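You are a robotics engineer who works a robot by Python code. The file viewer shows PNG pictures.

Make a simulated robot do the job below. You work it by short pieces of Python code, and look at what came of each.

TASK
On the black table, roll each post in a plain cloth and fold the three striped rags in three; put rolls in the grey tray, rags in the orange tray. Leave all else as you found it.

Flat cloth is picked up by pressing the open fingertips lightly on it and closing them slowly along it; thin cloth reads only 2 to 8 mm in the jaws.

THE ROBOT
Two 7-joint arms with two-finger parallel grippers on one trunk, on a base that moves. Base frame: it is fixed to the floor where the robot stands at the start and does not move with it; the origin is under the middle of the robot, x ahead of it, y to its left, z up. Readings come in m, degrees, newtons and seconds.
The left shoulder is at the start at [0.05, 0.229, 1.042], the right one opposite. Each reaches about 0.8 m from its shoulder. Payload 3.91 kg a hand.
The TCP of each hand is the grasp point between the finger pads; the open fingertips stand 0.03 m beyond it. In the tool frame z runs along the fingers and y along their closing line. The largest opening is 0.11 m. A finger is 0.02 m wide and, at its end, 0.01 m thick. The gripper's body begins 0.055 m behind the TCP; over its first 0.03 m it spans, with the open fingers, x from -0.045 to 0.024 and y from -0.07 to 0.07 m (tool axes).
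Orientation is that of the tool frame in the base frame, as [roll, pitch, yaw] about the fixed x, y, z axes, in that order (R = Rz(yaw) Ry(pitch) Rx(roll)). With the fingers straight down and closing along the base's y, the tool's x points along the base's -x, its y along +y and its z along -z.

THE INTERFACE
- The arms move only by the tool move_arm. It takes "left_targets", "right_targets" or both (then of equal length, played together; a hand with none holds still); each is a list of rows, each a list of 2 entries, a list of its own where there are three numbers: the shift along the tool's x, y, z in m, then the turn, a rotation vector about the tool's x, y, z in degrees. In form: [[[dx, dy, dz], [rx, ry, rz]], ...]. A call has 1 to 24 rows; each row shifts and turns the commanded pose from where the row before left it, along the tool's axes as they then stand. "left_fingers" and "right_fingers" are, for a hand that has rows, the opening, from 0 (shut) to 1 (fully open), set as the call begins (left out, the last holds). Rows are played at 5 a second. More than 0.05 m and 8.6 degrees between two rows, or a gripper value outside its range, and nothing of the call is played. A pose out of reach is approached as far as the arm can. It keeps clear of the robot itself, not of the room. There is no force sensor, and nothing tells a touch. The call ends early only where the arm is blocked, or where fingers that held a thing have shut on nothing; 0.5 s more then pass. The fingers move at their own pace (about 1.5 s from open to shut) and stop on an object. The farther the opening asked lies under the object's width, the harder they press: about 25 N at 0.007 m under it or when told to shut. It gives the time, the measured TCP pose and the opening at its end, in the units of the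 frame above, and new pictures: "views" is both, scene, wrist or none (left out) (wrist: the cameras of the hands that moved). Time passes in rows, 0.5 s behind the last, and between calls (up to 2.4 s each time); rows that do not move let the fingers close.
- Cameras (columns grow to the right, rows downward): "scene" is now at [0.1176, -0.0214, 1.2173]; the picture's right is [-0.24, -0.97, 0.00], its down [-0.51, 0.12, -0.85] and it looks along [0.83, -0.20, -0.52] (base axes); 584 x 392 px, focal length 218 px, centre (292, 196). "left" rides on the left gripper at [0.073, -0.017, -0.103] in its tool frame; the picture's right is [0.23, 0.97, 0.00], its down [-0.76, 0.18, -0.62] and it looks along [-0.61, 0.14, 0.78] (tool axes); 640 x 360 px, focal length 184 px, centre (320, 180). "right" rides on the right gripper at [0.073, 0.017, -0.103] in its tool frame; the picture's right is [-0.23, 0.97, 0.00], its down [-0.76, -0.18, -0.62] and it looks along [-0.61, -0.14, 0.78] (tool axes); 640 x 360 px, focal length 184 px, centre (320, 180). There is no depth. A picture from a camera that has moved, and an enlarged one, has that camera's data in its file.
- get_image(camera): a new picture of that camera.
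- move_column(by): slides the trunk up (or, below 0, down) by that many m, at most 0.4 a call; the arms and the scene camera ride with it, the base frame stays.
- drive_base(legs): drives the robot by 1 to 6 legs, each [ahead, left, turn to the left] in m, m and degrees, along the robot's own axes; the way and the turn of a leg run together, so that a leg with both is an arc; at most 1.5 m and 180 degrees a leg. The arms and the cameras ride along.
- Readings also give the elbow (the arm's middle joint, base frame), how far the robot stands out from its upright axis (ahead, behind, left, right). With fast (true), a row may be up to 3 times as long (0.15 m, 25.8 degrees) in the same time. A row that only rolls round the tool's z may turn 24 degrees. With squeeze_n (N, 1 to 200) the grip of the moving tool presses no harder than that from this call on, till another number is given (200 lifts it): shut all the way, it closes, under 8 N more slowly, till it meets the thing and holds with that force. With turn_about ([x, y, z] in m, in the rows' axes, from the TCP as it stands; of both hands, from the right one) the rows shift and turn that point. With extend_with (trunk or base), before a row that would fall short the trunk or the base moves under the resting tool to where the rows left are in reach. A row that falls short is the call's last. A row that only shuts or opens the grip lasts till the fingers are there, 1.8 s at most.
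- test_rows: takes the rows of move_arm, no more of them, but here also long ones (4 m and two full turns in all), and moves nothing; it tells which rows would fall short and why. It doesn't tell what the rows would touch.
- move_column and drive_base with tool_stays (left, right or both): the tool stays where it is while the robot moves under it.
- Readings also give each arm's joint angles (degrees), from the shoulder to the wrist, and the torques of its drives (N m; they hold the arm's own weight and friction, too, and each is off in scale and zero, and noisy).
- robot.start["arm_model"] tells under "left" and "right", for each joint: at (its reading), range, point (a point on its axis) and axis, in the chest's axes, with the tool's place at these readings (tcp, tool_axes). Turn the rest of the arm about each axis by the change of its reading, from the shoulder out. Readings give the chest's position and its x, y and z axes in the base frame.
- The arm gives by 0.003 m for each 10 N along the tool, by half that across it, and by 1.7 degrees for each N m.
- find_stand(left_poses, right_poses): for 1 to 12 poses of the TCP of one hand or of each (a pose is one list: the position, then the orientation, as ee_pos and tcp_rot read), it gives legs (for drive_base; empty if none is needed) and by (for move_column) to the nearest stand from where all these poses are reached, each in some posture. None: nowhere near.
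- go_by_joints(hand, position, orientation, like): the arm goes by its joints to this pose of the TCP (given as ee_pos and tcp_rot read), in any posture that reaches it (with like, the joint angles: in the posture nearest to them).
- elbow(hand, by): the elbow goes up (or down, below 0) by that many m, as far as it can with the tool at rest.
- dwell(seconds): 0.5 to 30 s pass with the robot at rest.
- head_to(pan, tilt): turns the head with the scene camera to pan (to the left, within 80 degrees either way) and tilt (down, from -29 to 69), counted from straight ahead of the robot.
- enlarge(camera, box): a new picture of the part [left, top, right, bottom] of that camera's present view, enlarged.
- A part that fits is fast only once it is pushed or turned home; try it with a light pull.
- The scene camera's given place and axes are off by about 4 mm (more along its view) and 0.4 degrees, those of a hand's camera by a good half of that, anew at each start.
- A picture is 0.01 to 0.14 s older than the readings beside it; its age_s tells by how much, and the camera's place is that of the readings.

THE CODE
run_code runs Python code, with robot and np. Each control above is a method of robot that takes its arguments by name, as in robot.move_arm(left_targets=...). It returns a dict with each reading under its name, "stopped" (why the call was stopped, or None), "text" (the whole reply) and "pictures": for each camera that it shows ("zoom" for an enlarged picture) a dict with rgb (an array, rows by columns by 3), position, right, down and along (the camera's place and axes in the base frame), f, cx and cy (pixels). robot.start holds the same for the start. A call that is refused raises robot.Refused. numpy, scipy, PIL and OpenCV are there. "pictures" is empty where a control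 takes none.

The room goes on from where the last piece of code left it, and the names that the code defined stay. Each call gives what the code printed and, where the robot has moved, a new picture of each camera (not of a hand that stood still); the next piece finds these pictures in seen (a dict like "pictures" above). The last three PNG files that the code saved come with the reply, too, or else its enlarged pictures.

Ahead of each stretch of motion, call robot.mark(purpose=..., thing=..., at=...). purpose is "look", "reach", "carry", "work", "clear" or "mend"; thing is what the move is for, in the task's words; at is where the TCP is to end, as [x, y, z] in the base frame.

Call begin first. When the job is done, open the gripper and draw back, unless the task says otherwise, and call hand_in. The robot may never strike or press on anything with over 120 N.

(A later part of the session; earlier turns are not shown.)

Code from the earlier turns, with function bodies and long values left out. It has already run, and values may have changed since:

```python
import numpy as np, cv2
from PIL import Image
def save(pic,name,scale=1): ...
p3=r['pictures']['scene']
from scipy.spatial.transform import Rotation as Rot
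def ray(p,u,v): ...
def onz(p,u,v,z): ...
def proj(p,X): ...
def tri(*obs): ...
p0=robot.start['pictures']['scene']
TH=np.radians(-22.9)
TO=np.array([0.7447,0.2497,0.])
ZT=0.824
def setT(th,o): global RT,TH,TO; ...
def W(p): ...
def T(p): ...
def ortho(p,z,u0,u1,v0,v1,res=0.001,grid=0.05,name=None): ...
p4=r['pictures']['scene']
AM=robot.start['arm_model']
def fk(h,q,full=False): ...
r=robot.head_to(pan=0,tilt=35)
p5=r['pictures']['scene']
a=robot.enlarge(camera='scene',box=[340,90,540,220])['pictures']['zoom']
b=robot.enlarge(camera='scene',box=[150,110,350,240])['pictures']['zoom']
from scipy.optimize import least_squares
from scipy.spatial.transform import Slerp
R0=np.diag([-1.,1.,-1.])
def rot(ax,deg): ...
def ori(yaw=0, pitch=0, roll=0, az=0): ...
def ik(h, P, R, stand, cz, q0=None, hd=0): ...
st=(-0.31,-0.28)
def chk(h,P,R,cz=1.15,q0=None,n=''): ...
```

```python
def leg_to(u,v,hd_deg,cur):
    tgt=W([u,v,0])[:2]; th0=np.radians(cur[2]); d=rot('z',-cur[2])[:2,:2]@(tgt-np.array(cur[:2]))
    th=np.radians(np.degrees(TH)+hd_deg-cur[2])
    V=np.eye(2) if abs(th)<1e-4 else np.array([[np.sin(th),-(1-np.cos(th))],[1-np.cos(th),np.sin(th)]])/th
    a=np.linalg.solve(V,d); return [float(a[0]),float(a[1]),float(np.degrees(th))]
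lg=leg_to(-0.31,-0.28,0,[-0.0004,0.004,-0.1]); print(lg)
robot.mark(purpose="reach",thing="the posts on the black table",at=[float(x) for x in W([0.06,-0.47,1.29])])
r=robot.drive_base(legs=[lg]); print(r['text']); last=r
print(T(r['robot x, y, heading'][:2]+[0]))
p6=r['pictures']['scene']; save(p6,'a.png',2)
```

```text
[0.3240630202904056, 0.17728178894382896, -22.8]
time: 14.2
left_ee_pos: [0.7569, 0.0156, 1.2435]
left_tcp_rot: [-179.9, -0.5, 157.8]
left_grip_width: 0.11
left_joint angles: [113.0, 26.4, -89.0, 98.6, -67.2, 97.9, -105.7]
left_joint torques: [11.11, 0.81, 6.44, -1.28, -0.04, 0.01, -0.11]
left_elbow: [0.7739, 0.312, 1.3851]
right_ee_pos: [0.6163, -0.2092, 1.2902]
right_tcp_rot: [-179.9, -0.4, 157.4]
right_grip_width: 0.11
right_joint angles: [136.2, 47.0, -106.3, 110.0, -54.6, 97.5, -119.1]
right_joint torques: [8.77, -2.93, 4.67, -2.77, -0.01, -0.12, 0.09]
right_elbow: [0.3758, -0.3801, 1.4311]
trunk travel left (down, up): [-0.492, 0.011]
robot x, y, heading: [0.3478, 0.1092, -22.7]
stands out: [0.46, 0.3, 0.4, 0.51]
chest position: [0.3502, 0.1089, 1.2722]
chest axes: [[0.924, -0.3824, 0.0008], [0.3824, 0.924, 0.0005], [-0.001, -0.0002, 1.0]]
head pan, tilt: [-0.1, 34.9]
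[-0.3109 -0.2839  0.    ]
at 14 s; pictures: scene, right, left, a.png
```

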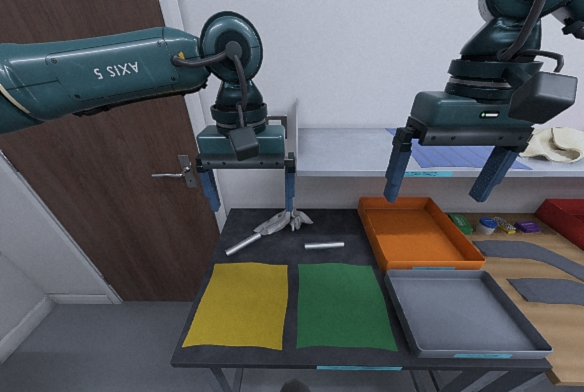

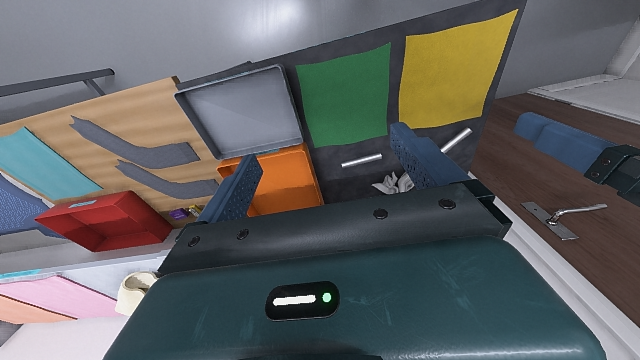

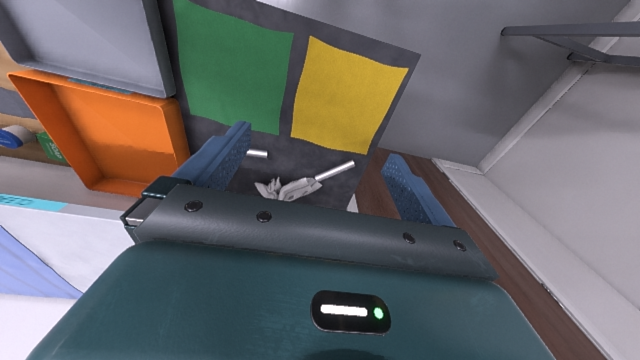

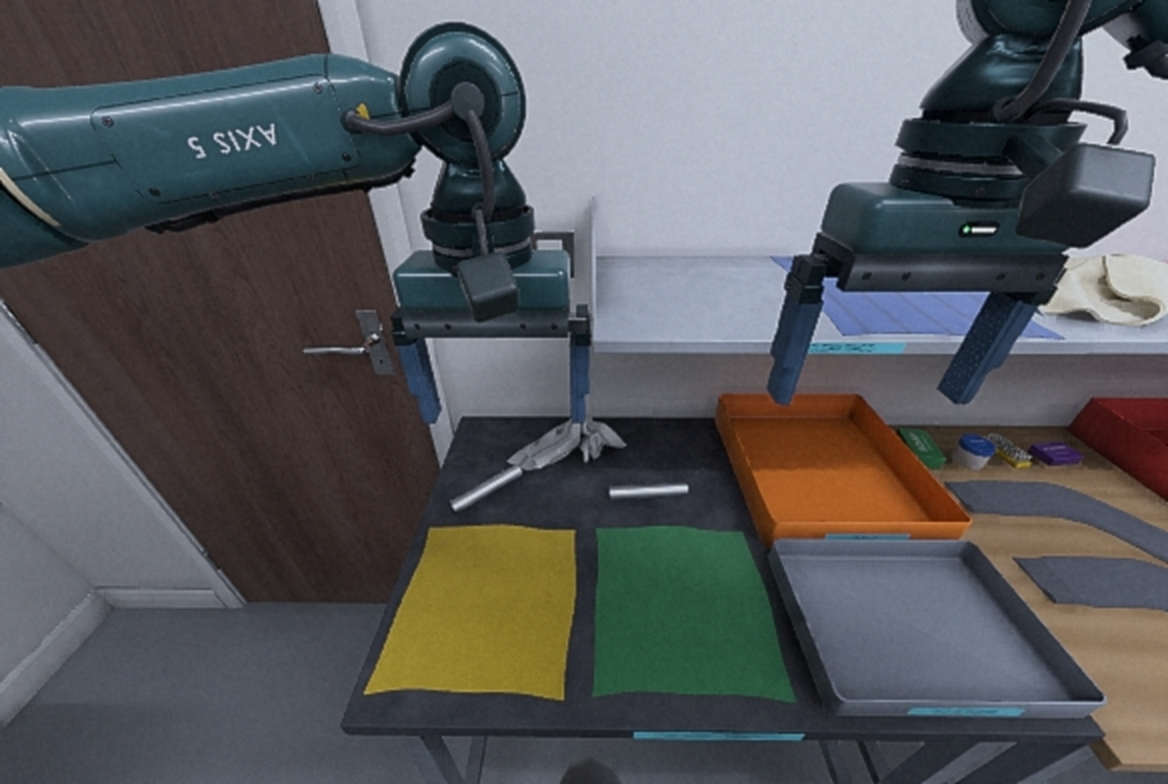

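```python
def zoom(cam,box,name=None,s=1.5):
    z=robot.enlarge(camera=cam,box=[int(b) for b in box])['pictures']['zoom']
    if name: save(z,name,s)
    return z
za=zoom('scene',[380,105,545,195],'a.png',2)
zb=zoom('scene',[215,195,355,275],'b.png',2)
zc=zoom('left',[235,140,375,215],'c.png',2)
zL=zoom('left',[160,0,440,200]); zR=zoom('right',[280,0,540,200]); zS=zoom('scene',[165,200,420,372])
```

```text
at 14 s; pictures: a.png, b.png, c.png
```

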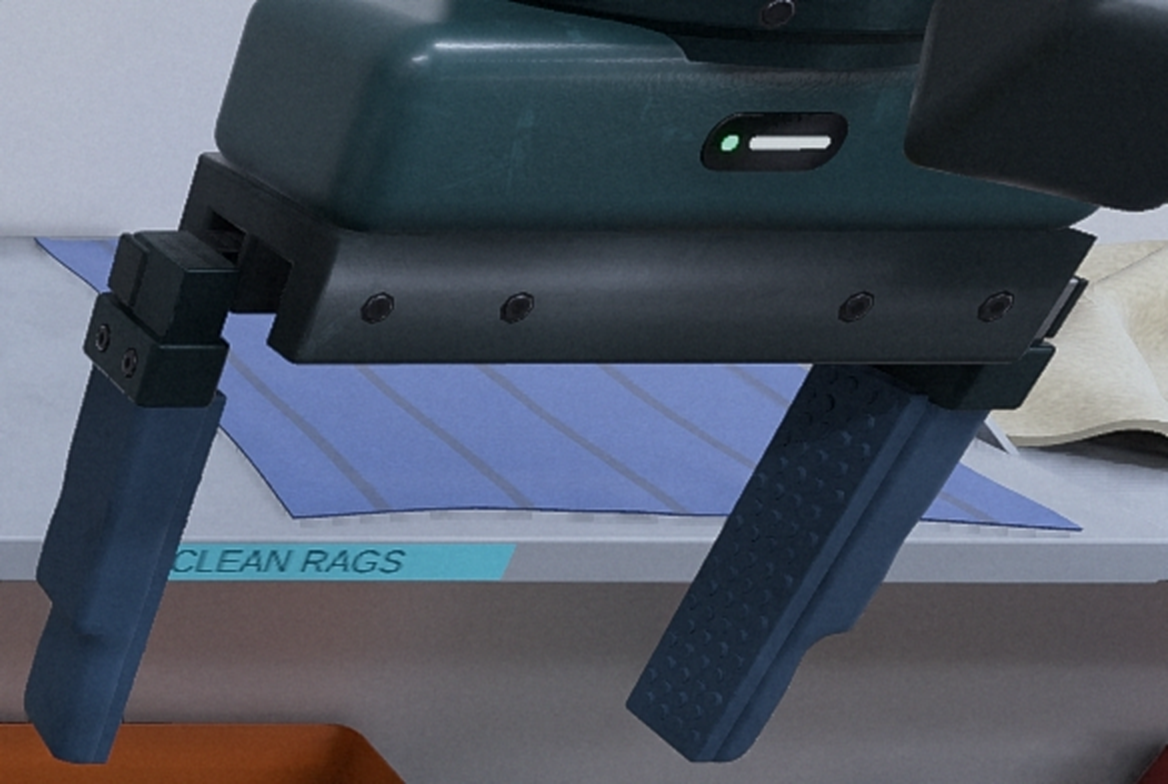

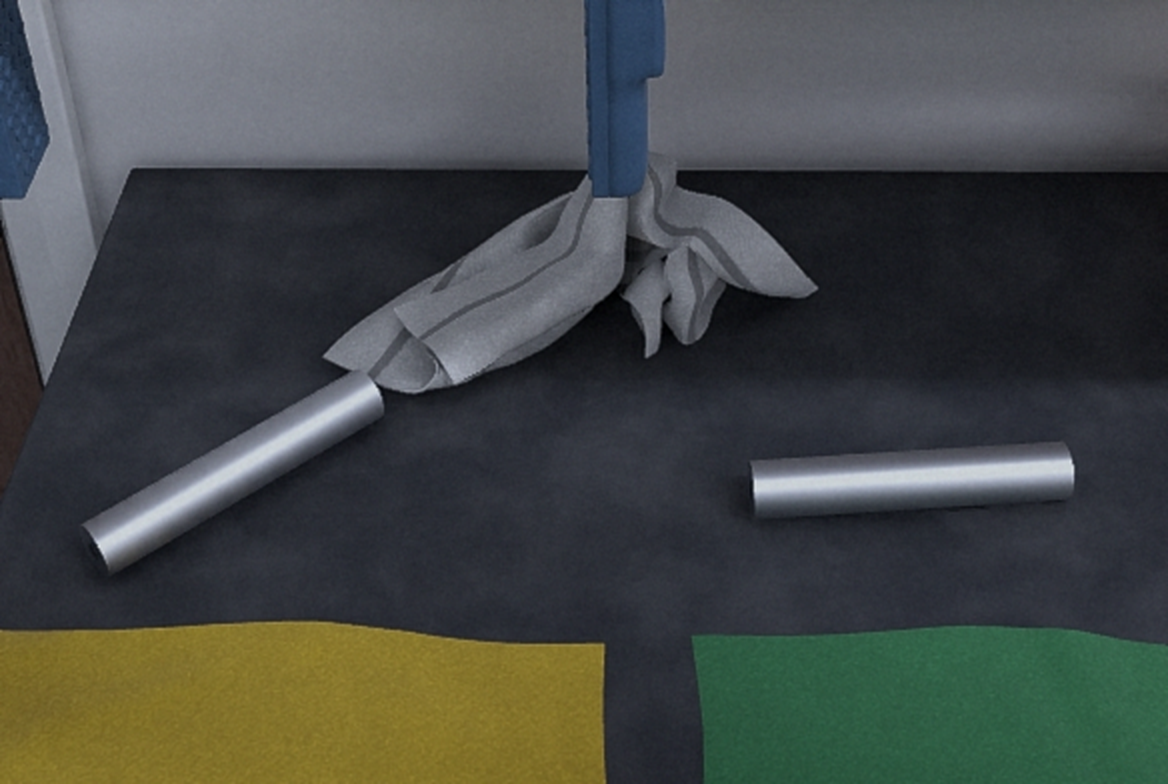

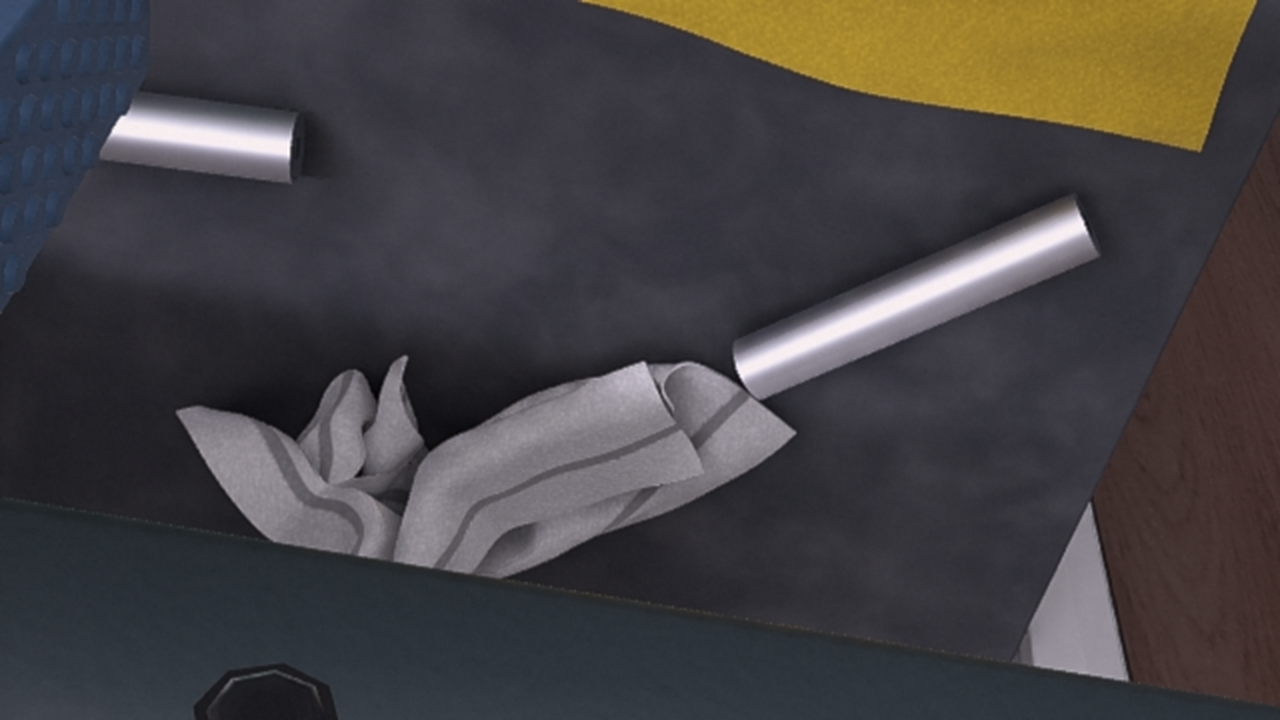

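```python
zoom('right',[0,240,180,345],'a.png',2)
robot.mark(purpose="look",thing="the third striped rag",at=[0.616,-0.209,1.29])
r=robot.head_to(pan=-55,tilt=25); p7=r['pictures']['scene']; save(p7,'b.png',2)
```

```text
at 16 s; pictures: scene, a.png, b.png
```

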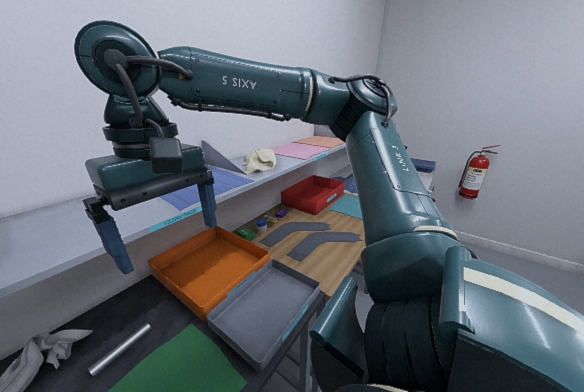

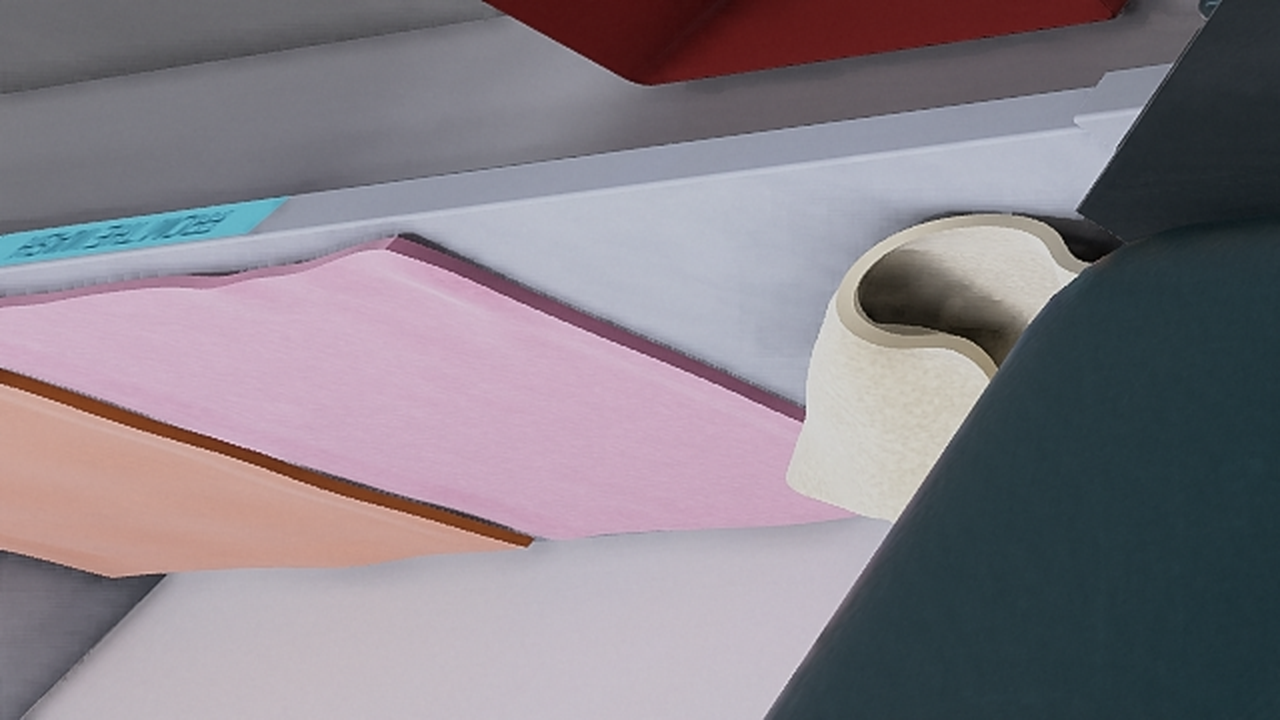

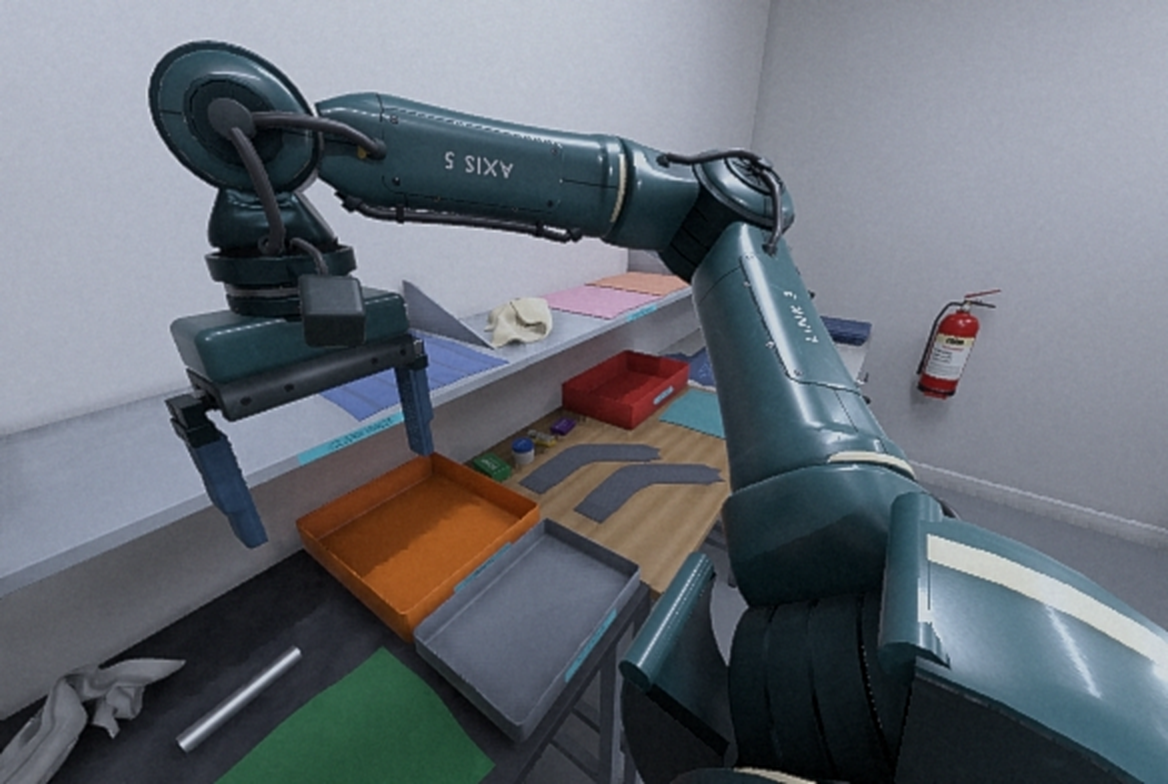

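```python
def corners(p,mask_fn,n=4):
    rgb=np.asarray(p['rgb']).astype(np.uint8); hsv=cv2.cvtColor(cv2.GaussianBlur(rgb,(3,3),0),cv2.COLOR_RGB2HSV)
    m=mask_fn(hsv).astype(np.uint8); m=cv2.morphologyEx(m,cv2.MORPH_OPEN,np.ones((2,2),np.uint8))
    cs,_=cv2.findContours(m,cv2.RETR_EXTERNAL,cv2.CHAIN_APPROX_NONE); c=max(cs,key=cv2.contourArea)[:,0,:]+0.5
    P=T(np.array([onz(p,x,y,ZT) for x,y in c]))
    out=[]
    for d in ([-1,1],[-1,-1],[1,-1],[1,1]):
        i=np.argmax(P[:,:2]@d); out.append(c[i])
    return np.array(out),P
yel=lambda h:(h[...,0]>17)&(h[...,0]<32)&(h[...,1]>110)&(h[...,2]>60)
grn=lambda h:(h[...,0]>50)&(h[...,0]<85)&(h[...,1]>60)&(h[...,2]>40)
for nm,fn in (('yellow',yel),('green',grn)):
    cs=[corners(p,fn)[0] for p in (zS,zL,zR)]
    for k in range(4):
        X,e=tri(*[(p,*c[k]) for p,c in zip((zS,zL,zR),cs)])
        print(nm,k,T(X),e,[T(onz(p,*c[k],ZT))[:2] for p,c in zip((zS,zL,zR),cs)])
ims=[ortho(p,ZT+0.0125,0.25,0.6,-0.55,0.03,res=0.0005,name=n) for p,n in ((zb,'a.png'),(zL,'b.png'),(zR,'c.png'))]
```

```text
yellow 0 [0.0431 0.0003 0.8105] [0.0037, 0.004, 0.0032] [array([ 0.0367, -0.0096]), array([ 0.0406, -0.0021]), array([ 0.045 , -0.0097])]
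yellow 1 [ 0.0389 -0.2509  0.8113] [0.0052, 0.0036, 0.0037] [array([ 0.0324, -0.2564]), array([ 0.0371, -0.2473]), array([ 0.0409, -0.2534])]
yellow 2 [ 0.2667 -0.2587  0.8351] [0.0063, 0.0156, 0.0189] [array([ 0.2813, -0.2621]), array([ 0.2876, -0.2522]), array([ 0.2513, -0.2611])]
yellow 3 [ 0.2943 -0.0095  0.8143] [0.0061, 0.0064, 0.0012] [array([ 0.2853, -0.0202]), array([ 0.289 , -0.0068]), array([ 0.2904, -0.017 ])]
green 0 [ 0.042  -0.2882  0.8101] [0.0044, 0.0025, 0.0027] [array([ 0.0354, -0.2921]), array([ 0.0412, -0.2842]), array([ 0.0426, -0.2903])]
green 1 [ 0.0417 -0.5431  0.8053] [0.0077, 0.0056, 0.0059] [array([ 0.0303, -0.5414]), array([ 0.0467, -0.5322]), array([ 0.0393, -0.5345])]
green 2 [ 0.2898 -0.5451  0.8155] [0.007, 0.003, 0.0041] [array([ 0.2811, -0.5481]), array([ 0.2869, -0.5371]), array([ 0.2866, -0.5399])]
green 3 [ 0.2952 -0.2958  0.813 ] [0.0057, 0.0037, 0.0024] [array([ 0.2851, -0.301 ]), array([ 0.2897, -0.2908]), array([ 0.291 , -0.2967])]
at 16 s; pictures: a.png, b.png, c.png
```

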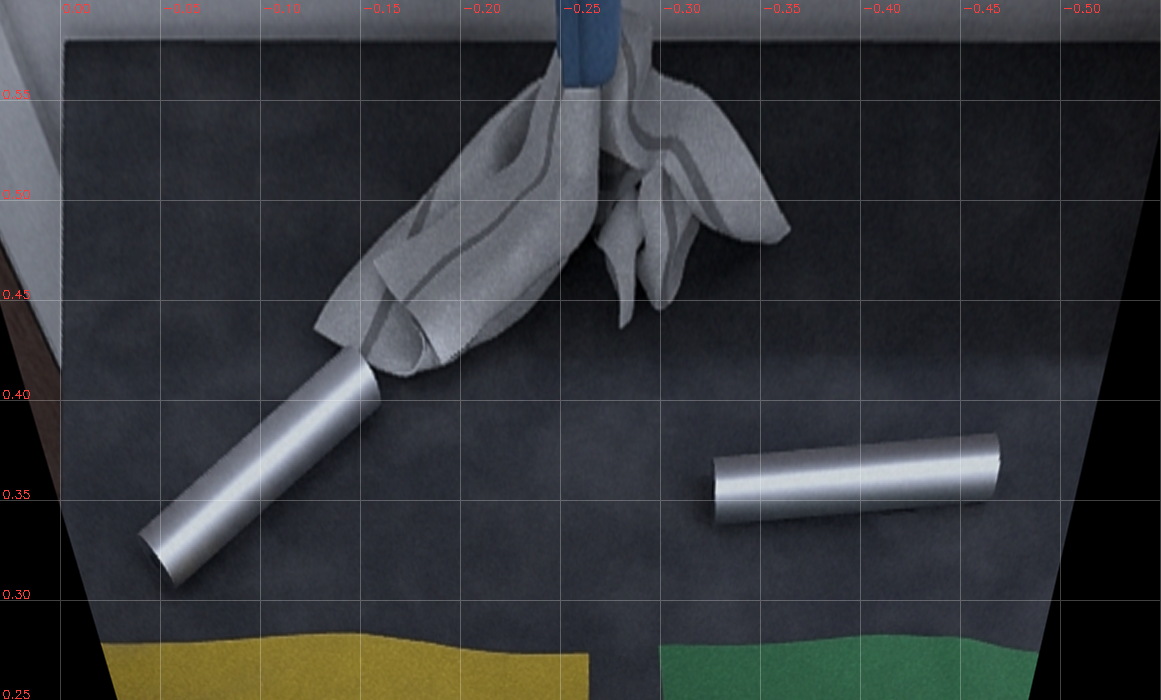

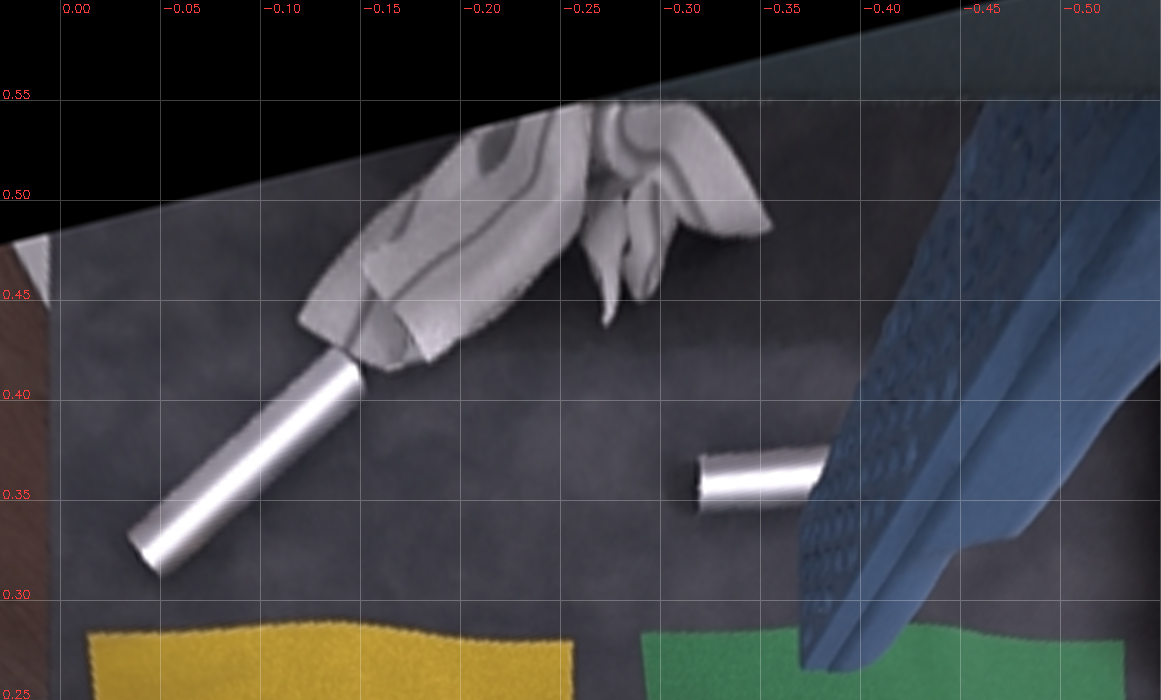

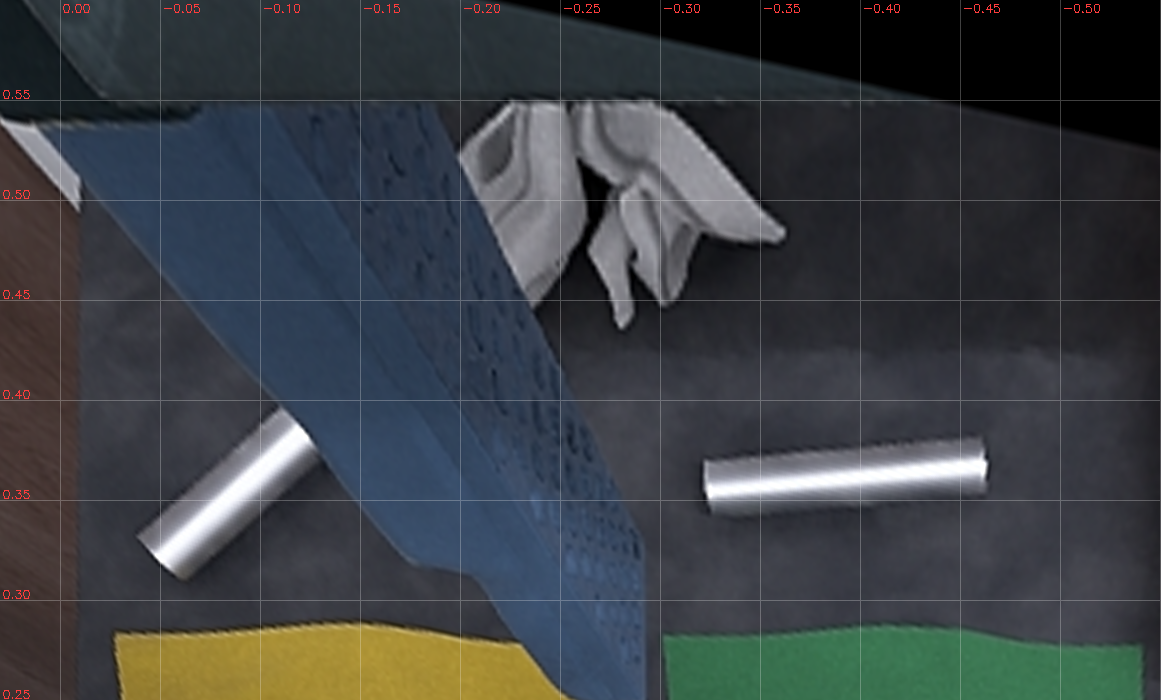

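```python
from scipy.interpolate import PchipInterpolator
from scipy.spatial.transform import RotationSpline
CMD={}
def meas(h,r=None):
    r=r or last
    return T(r[h+'_ee_pos']), RT.T@Rot.from_euler('xyz',r[h+'_tcp_rot'],degrees=True).as_matrix()
def sync(h): CMD[h]=meas(h)
def tip(P,R,d=0.03): # TCP for a fingertip-centre position
    return np.array(P,float)-R[:,2]*d
def dense(h,wps,smooth=True):
    Ps=[CMD[h][0]]+[np.array(w[0],float) for w in wps]; Rs=[CMD[h][1]]+[w[1] for w in wps]
    return np.array(Ps),Rot.from_matrix(np.array(Rs))
def plan(paths,v=0.04,w=7.5,smooth=True,ease=True,vend=None):
    # paths: {hand:[(P,R),...]} equal numbers of waypoints; returns {hand:[(P,R) per row]}
    D={h:dense(h,p) for h,p in paths.items()}; n=len(next(iter(paths.values())))
    vs=np.broadcast_to(v,(n,))
    seg=np.array([max(max(np.linalg.norm(P[i+1]-P[i])/vs[i],np.degrees((R[i].inv()*R[i+1]).magnitude())/w) for P,R in D.values()) for i in range(n)]); seg=np.maximum(seg,0.05)
    t=np.r_[0,np.cumsum(seg)]
    N=max(1,int(np.ceil(t[-1]+(1 if ease and t[-1]>1.5 else 0))))
    while True:
        if ease and N>2:
            sp=np.ones(N); sp[0]=0.55; sp[-1]=0.45; ts=np.cumsum(sp)/sp.sum()*t[-1]
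        else: ts=np.arange(1,N+1)/N*t[-1]
        ts=np.minimum(ts,t[-1]); out={}; ok=True
        for h,(P,R) in D.items():
            p=PchipInterpolator(t,P)(ts) if smooth and n>1 else np.array([np.interp(ts,t,P[:,k]) for k in range(3)]).T
            rr=Slerp(t,R)(ts).as_matrix(); out[h]=list(zip(p,rr))
            for d,rv in rows(h,out[h]):
                if np.linalg.norm(d)>0.0495 or np.linalg.norm(rv)>8.5: ok=False
        if ok: return out
        N+=1
def rows(h,poses,start=None):
    p,R=start or CMD[h]; o=[]
    for P2,R2 in poses:
        o.append([[float(x) for x in R.T@(P2-p)],[float(x) for x in np.degrees(Rot.from_matrix(R.T@R2).as_rotvec())]]); p,R=P2,R2
    return o
def status(hs=('left','right')):
    for h in hs:
        p,R=meas(h); e=p-CMD[h][0]; a=np.degrees(Rot.from_matrix(R@CMD[h][1].T).as_rotvec())
        print(h,'tcp',p,'err mm',np.round(e*1000,1),'deg',np.round(a,1),'w',last[h+'_grip_width'],'q',np.round(last[h+'_joint angles']).astype(int).tolist(),'elb',np.round(T(last[h+'_elbow']),2))
    print('t',last['time'],'chest z',last['chest position'][2],'stopped',last['stopped'])
def play(poses,fingers={},views='none',quiet=False,**kw):
    global last
    n=len(next(iter(poses.values())))
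    for i in range(0,n,24):
        a=dict(kw)
        for h,ps in poses.items():
            a[h+'_targets']=rows(h,ps[i:i+24])
            if h in fingers and i==0: a[h+'_fingers']=float(np.clip(fingers[h]/0.11,0,1))
        if views!='none' and i+24>=n: a['views']=views
        last=robot.move_arm(**a)
        for h,ps in poses.items(): CMD[h]=ps[i:i+24][-1]
        if last['stopped']:
            print('STOPPED',last['text']); status(); raise RuntimeError('stopped')
    if not quiet: status(list(poses))
    return last
def go(paths,fingers={},v=0.04,w=7.5,smooth=True,ease=True,**kw):
    return play(plan(paths,v,w,smooth,ease),fingers,**kw)
def grip(f,n=1,**kw):
    return play({h:[CMD[h]]*n for h in f},f,**kw)
def test(paths,**kw):
    ps=plan(paths,**kw); n=len(next(iter(ps.values())))
    k=int(np.ceil(n/24)); 
    a={h+'_targets':rows(h,(p[::-1][::k])[::-1]) for h,p in ps.items()}
    print(n,'rows:',robot.test_rows(**a)['text'])
def mark(p,th,at): robot.mark(purpose=p,thing=th,at=[float(x) for x in W(at)])
last=r
for h in ('left','right'): sync(h)
paths={'left':[([0.15,-0.10,1.12],ori(90,12,az=42))],'right':[([0.15,-0.40,1.12],ori(-90,12,az=5))]}
test(paths)
mark('reach','the posts',[0.362,-0.394,0.858])
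go(paths,{'left':0.05,'right':0.05})
r=robot.head_to(pan=-75,tilt=25); p8=r['pictures']['scene']; save(p8,'a.png',2)
```

```text
19 rows: every row is in reach
left tcp [ 0.1497 -0.1006  1.1202] err mm [-0.3 -0.6  0.2] deg [0.1 0.2 0. ] w 0.0498 q [111, 40, -110, 108, -88, 83, 18] elb [-0.02  0.13  1.36]
right tcp [ 0.1501 -0.3998  1.1194] err mm [ 0.1  0.2 -0.6] deg [-0.2  0.2 -0. ] w 0.0505 q [124, 30, -125, 110, -78, 61, -24] elb [-0.02 -0.65  1.42]
t 20.2 chest z 1.273 stopped None
at 21 s; pictures: scene, right, left, a.png
```

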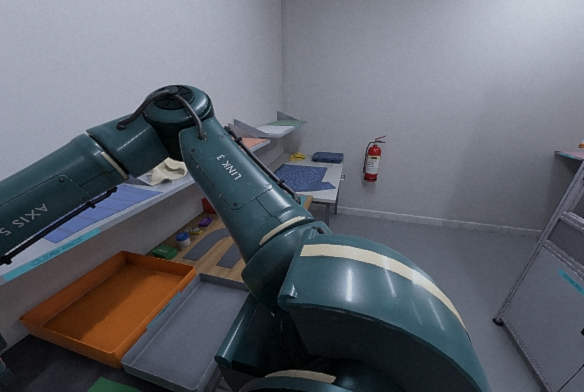

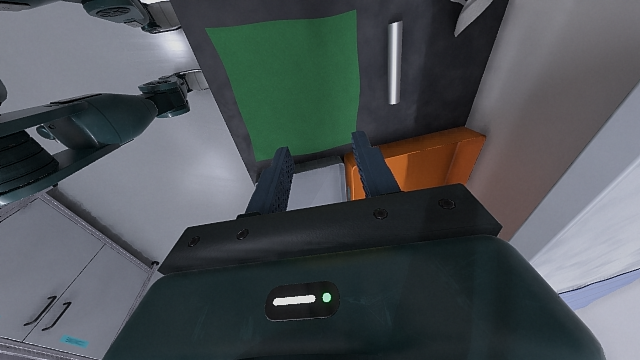

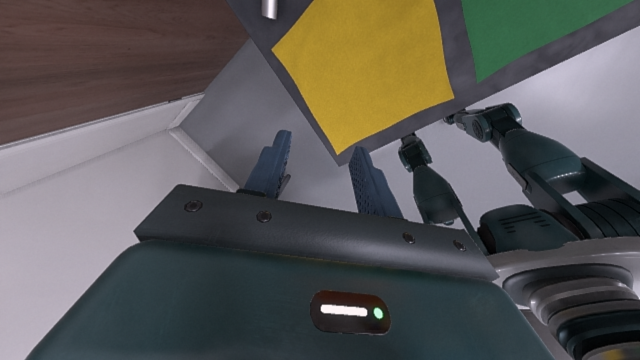

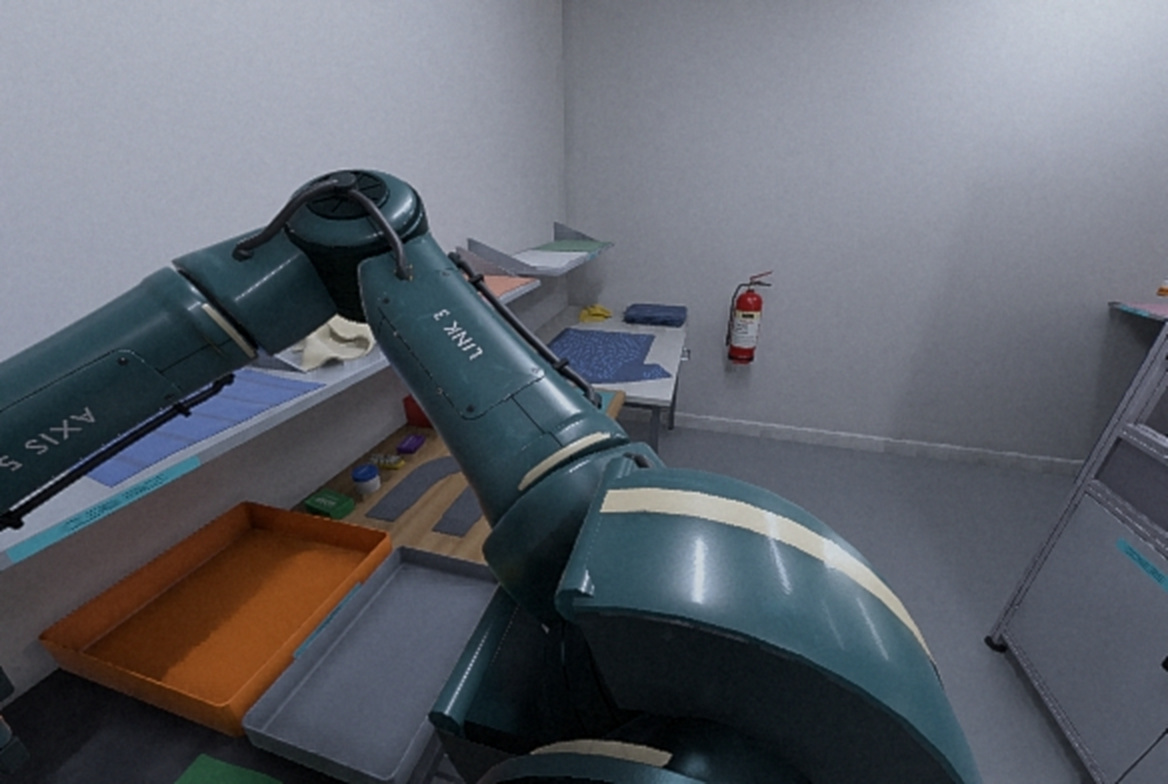

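```python
a=zoom('scene',[225,100,355,200]); b=zoom('scene',[484,120,584,320]); c=zoom('right',[0,180,200,360])
d=zoom('scene',[235,105,315,145])
def montage(ps,name,cols=2,s=1.0):
    ims=[np.asarray(p['rgb'] if isinstance(p,dict) else p).astype(np.uint8) for p in ps]
    H=max(i.shape[0] for i in ims);Wd=max(i.shape[1] for i in ims); rws=(len(ims)+cols-1)//cols
    M=np.zeros((H*rws,Wd*cols,3),np.uint8)
    for k,i in enumerate(ims): M[(k//cols)*H:(k//cols)*H+i.shape[0],(k%cols)*Wd:(k%cols)*Wd+i.shape[1]]=i
    im=Image.fromarray(M); im=im.resize((int(im.width*s),int(im.height*s)),Image.LANCZOS); im.save(name)
montage([a,b,c,d],'a.png',s=1.2)
pL1=seen['left'];pR1=seen['right']
robot.mark(purpose="look",thing="the third striped rag",at=[float(x) for x in W(CMD['right'][0])])
r=robot.head_to(pan=78,tilt=25); p9=r['pictures']['scene']; save(p9,'b.png',2)
```

```text
at 24 s; pictures: scene, a.png, b.png
```

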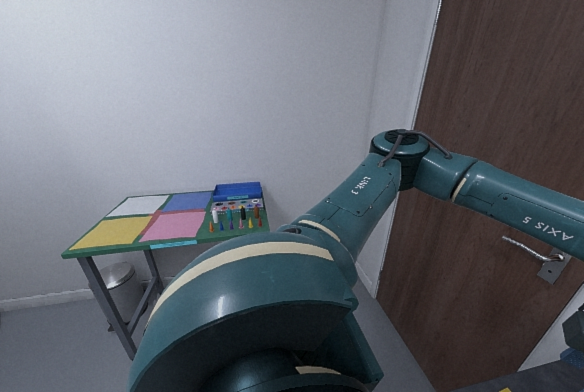

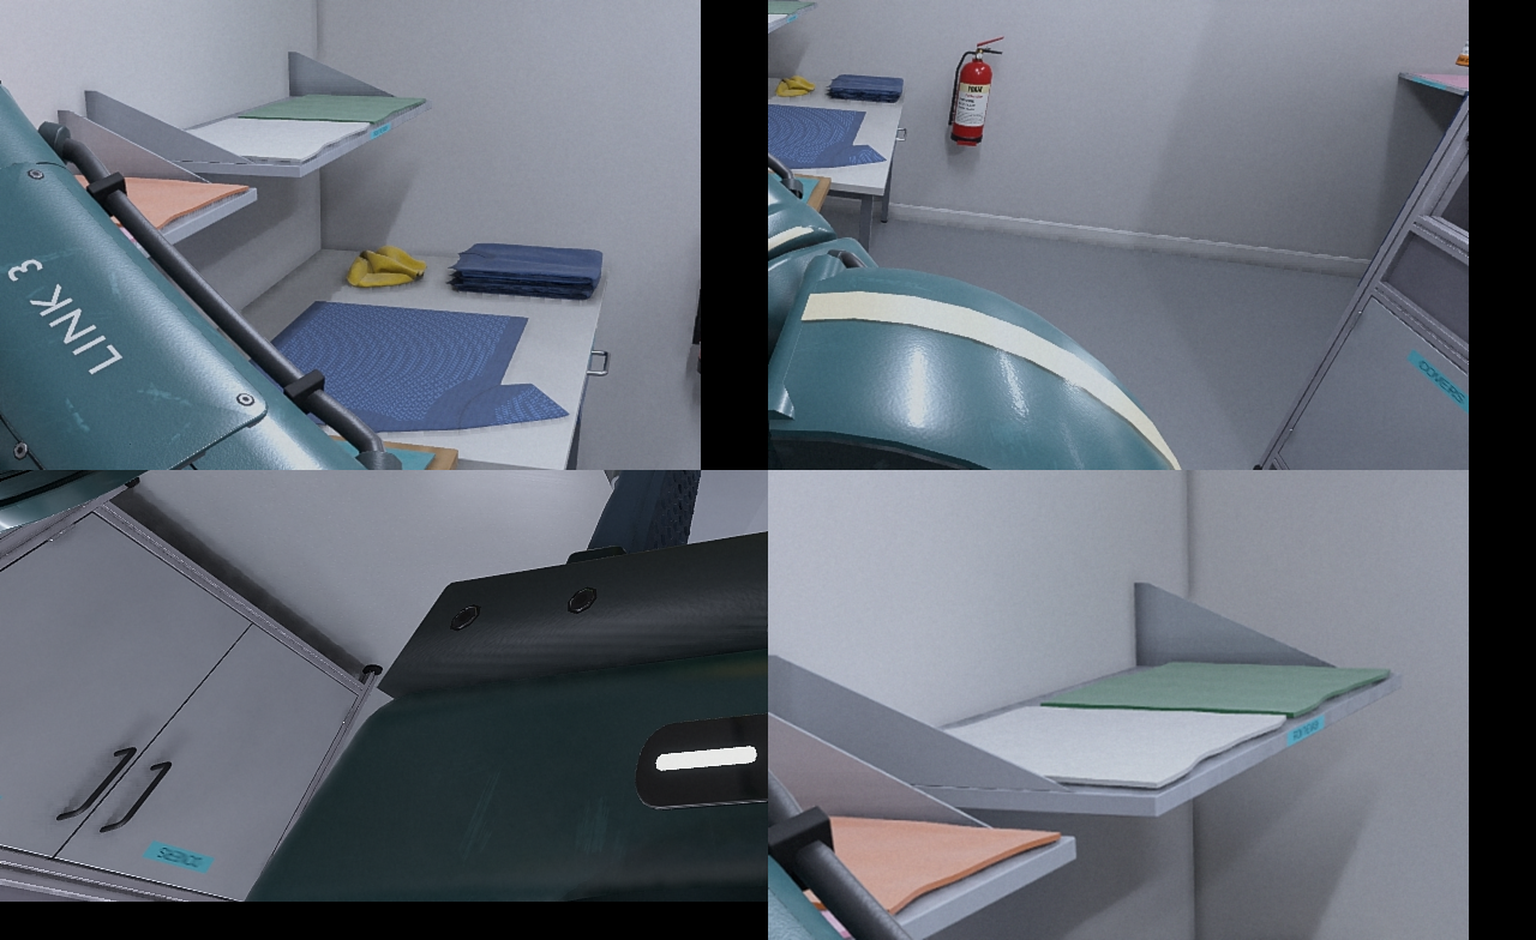

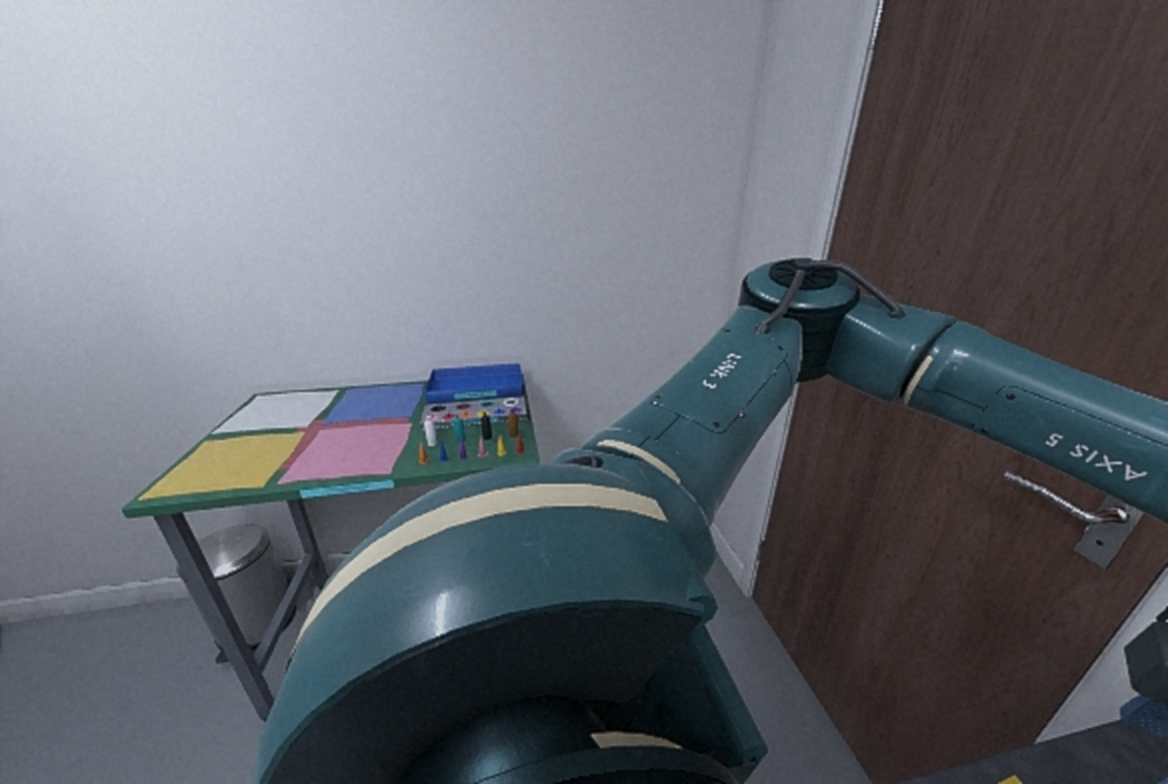

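```python
r=robot.head_to(pan=-15,tilt=33); p10=r['pictures']['scene']; last=r; save(p10,'a.png',2)
for P in ([0.3,-0.58,1.19],[0.3,-0.9,1.19],[0.55,-0.58,1.19],[0.55,-0.9,1.19]): print(proj(p10,W(P)))
zoom('right',[540,240,640,330],'b.png',1.5)
```

```text
[[343.9156 165.92  ]]
[[440.1353 154.5381]]
[[313.4979 137.6473]]
[[389.5822 131.1435]]
at 26 s; pictures: scene, a.png, b.png
```

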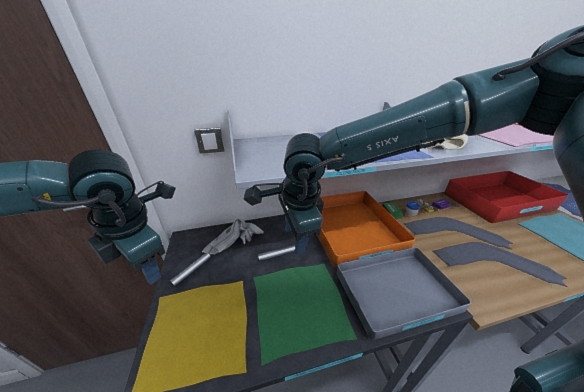

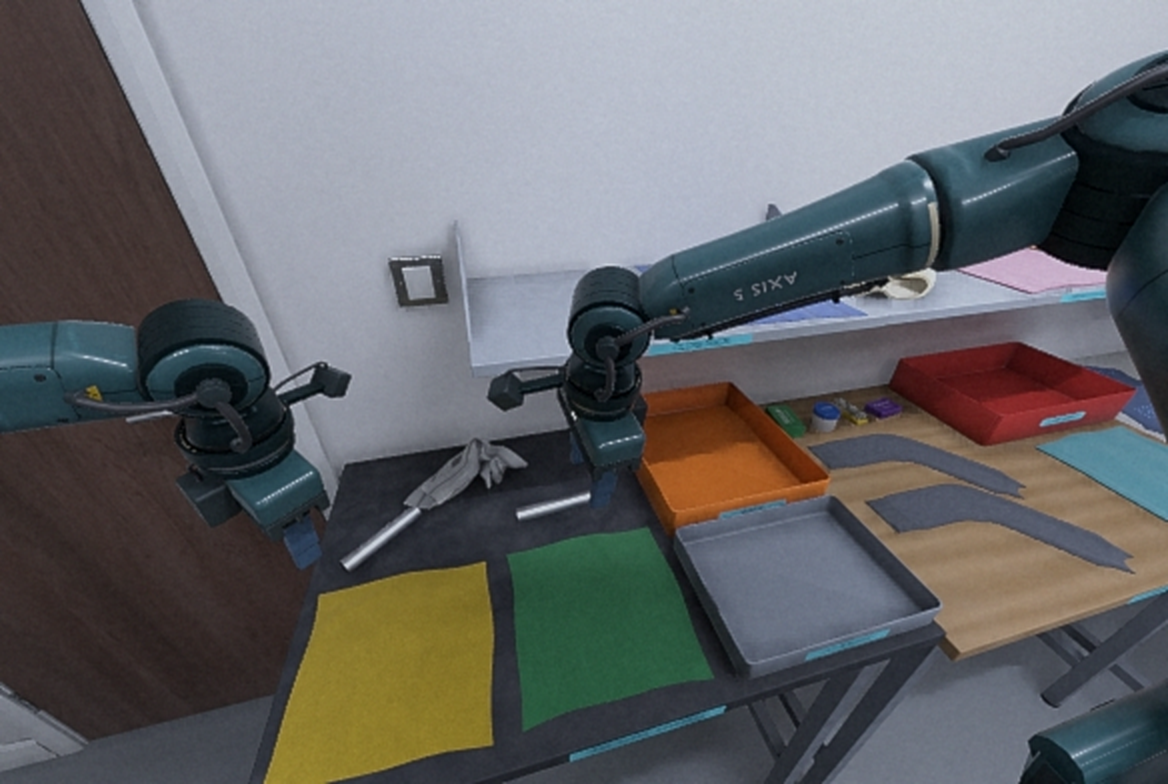

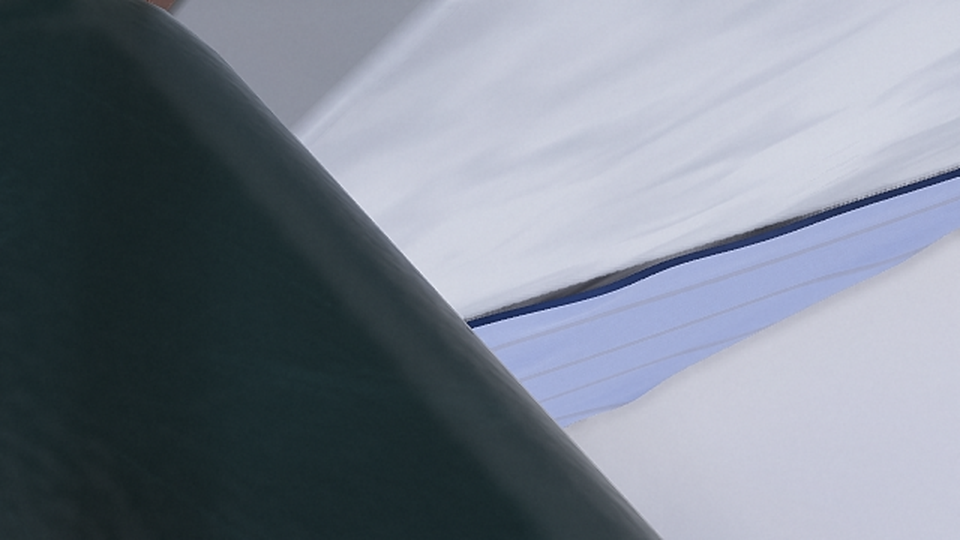

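```python
mark('reach','the posts',[0.362,-0.394,0.858])
robot.head_to(pan=0,tilt=42)
r0=last
last=robot.move_column(by=-0.19)
for h in CMD:
    d=np.array(last['chest position'])-np.array(r0['chest position'])
    CMD[h]=(CMD[h][0]+RT.T@d,CMD[h][1])
status()
RLg=ori(90,12,az=42); RRg=ori(-90,12,az=5)
P1=np.array([0.369,-0.097,ZT+0.012]); P2=np.array([0.362,-0.394,ZT+0.012])
paths={'left':[(P1-RLg[:,2]*0.075,RLg)],'right':[(P2-RRg[:,2]*0.065,RRg)]}
test(paths)
test({'left':[(P1-RLg[:,2]*0.024,RLg)],'right':[(P2-RRg[:,2]*0.024,RRg)]})
```

```text
left tcp [ 0.1502 -0.1004  0.931 ] err mm [ 0.3 -0.1  1.6] deg [ 0.1  0.2 -0.1] w 0.0498 q [112, 39, -110, 108, -87, 83, 18] elb [-0.02  0.13  1.17]
right tcp [ 0.15   -0.4001  0.9309] err mm [0.1 0.2 1.5] deg [-0.2  0.2  0.1] w 0.0505 q [125, 30, -126, 110, -77, 61, -24] elb [-0.02 -0.65  1.23]
t 30.3 chest z 1.0824 stopped None
7 rows: every row is in reach
7 rows: every row is in reach
at 30 s; pictures: scene, right, left
```

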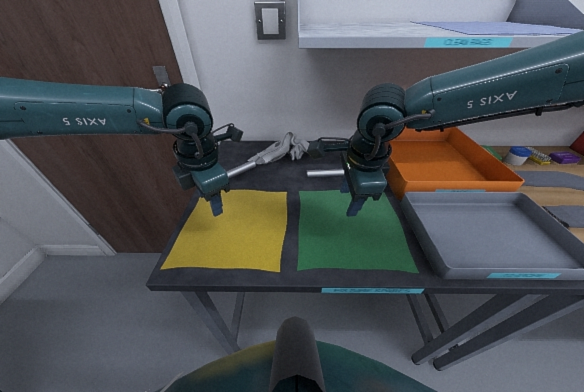

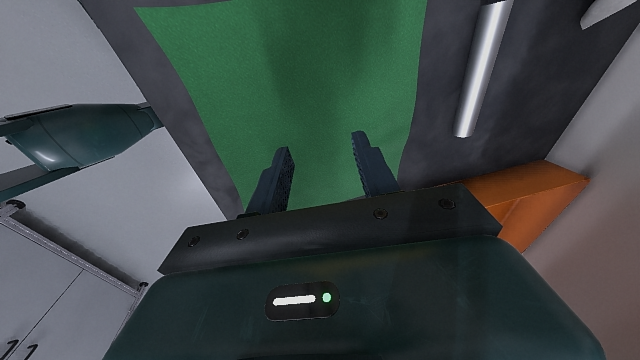

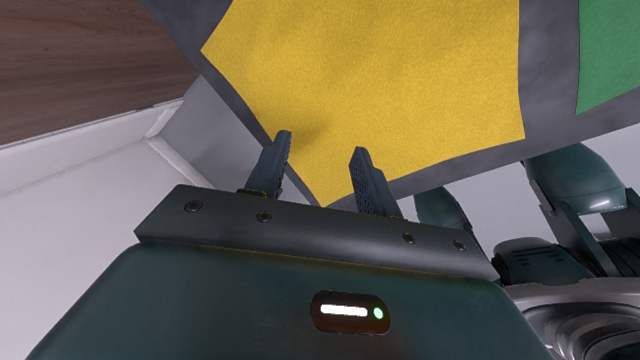

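```python
pL2=seen['left'];pR2=seen['right'];pS2=seen['scene']
def subc(p,x,y,win=4):
    g=cv2.cvtColor(np.asarray(p['rgb']).astype(np.uint8),cv2.COLOR_RGB2GRAY)
    c=cv2.cornerSubPix(g,np.array([[[x,y]]],np.float32),(win,win),(-1,-1),(3,50,0.01))[0,0]; return c+0.5
for n,a,b in [('Y far left',(272,50),(201,51)),('Y near right',(454,98),(525,138)),('G near left',(477,83),(577,115))]:
    ca=subc(pL1,*a);cb=subc(pL2,*b); X,e=tri((pL1,*ca),(pL2,*cb)); print(n,ca,cb,T(X),e)
ca=subc(pR1,206,28);cb=subc(pR2,134,8); X,e=tri((pR1,*ca),(pR2,*cb)); print('G near left R',ca,cb,T(X),e)
zS2=zoom('scene',[140,170,440,300],'a.png',2)
cS=corners(zS2,grn)[0]; cY=corners(zS2,yel)[0]
print('scene+left Ynr',T(tri((zS2,*cY[1]),(pL2,*subc(pL2,525,138)))[0]),'scene+right Gnl',T(tri((zS2,*cS[0]),(pR2,*cb))[0]))
print('left+right Gnl',tri((pL2,*subc(pL2,577,115)),(pR2,*cb))[1],T(tri((pL2,*subc(pL2,577,115)),(pR2,*cb))[0]))
for nm,fn in (('yellow',yel),('green',grn)):
    a=corners(zS,fn)[0];b=corners(zS2,fn)[0]
    for k in range(2): print(nm,k,T(tri((zS,*a[k]),(zS2,*b[k]))[0]))
```

```text
Y far left [271.0924  49.7259] [200.1116  50.7231] [ 0.2922 -0.0083  0.8193] [0.0009, 0.0009]
Y near right [454.6709  97.9218] [525.1947 138.3013] [ 0.0346 -0.2536  0.8173] [0.0006, 0.0006]
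G near left [477.0405  83.8641] [575.1989 115.1869] [ 0.0395 -0.2892  0.8166] [0.001, 0.001]
G near left R [204.7563  28.0035] [132.9522   7.3744] [ 0.0409 -0.2891  0.8135] [0.0005, 0.0005]
scene+left Ynr [ 0.0364 -0.2537  0.8191] scene+right Gnl [ 0.0416 -0.2914  0.8156]
left+right Gnl [0.0009, 0.0009] [ 0.0422 -0.2891  0.8179]
yellow 0 [ 0.0353 -0.012   0.8287]
yellow 1 [ 0.0289 -0.2559  0.8333]
green 0 [ 0.0333 -0.2927  0.8296]
green 1 [ 0.0286 -0.5377  0.831 ]
at 30 s; pictures: a.png
```

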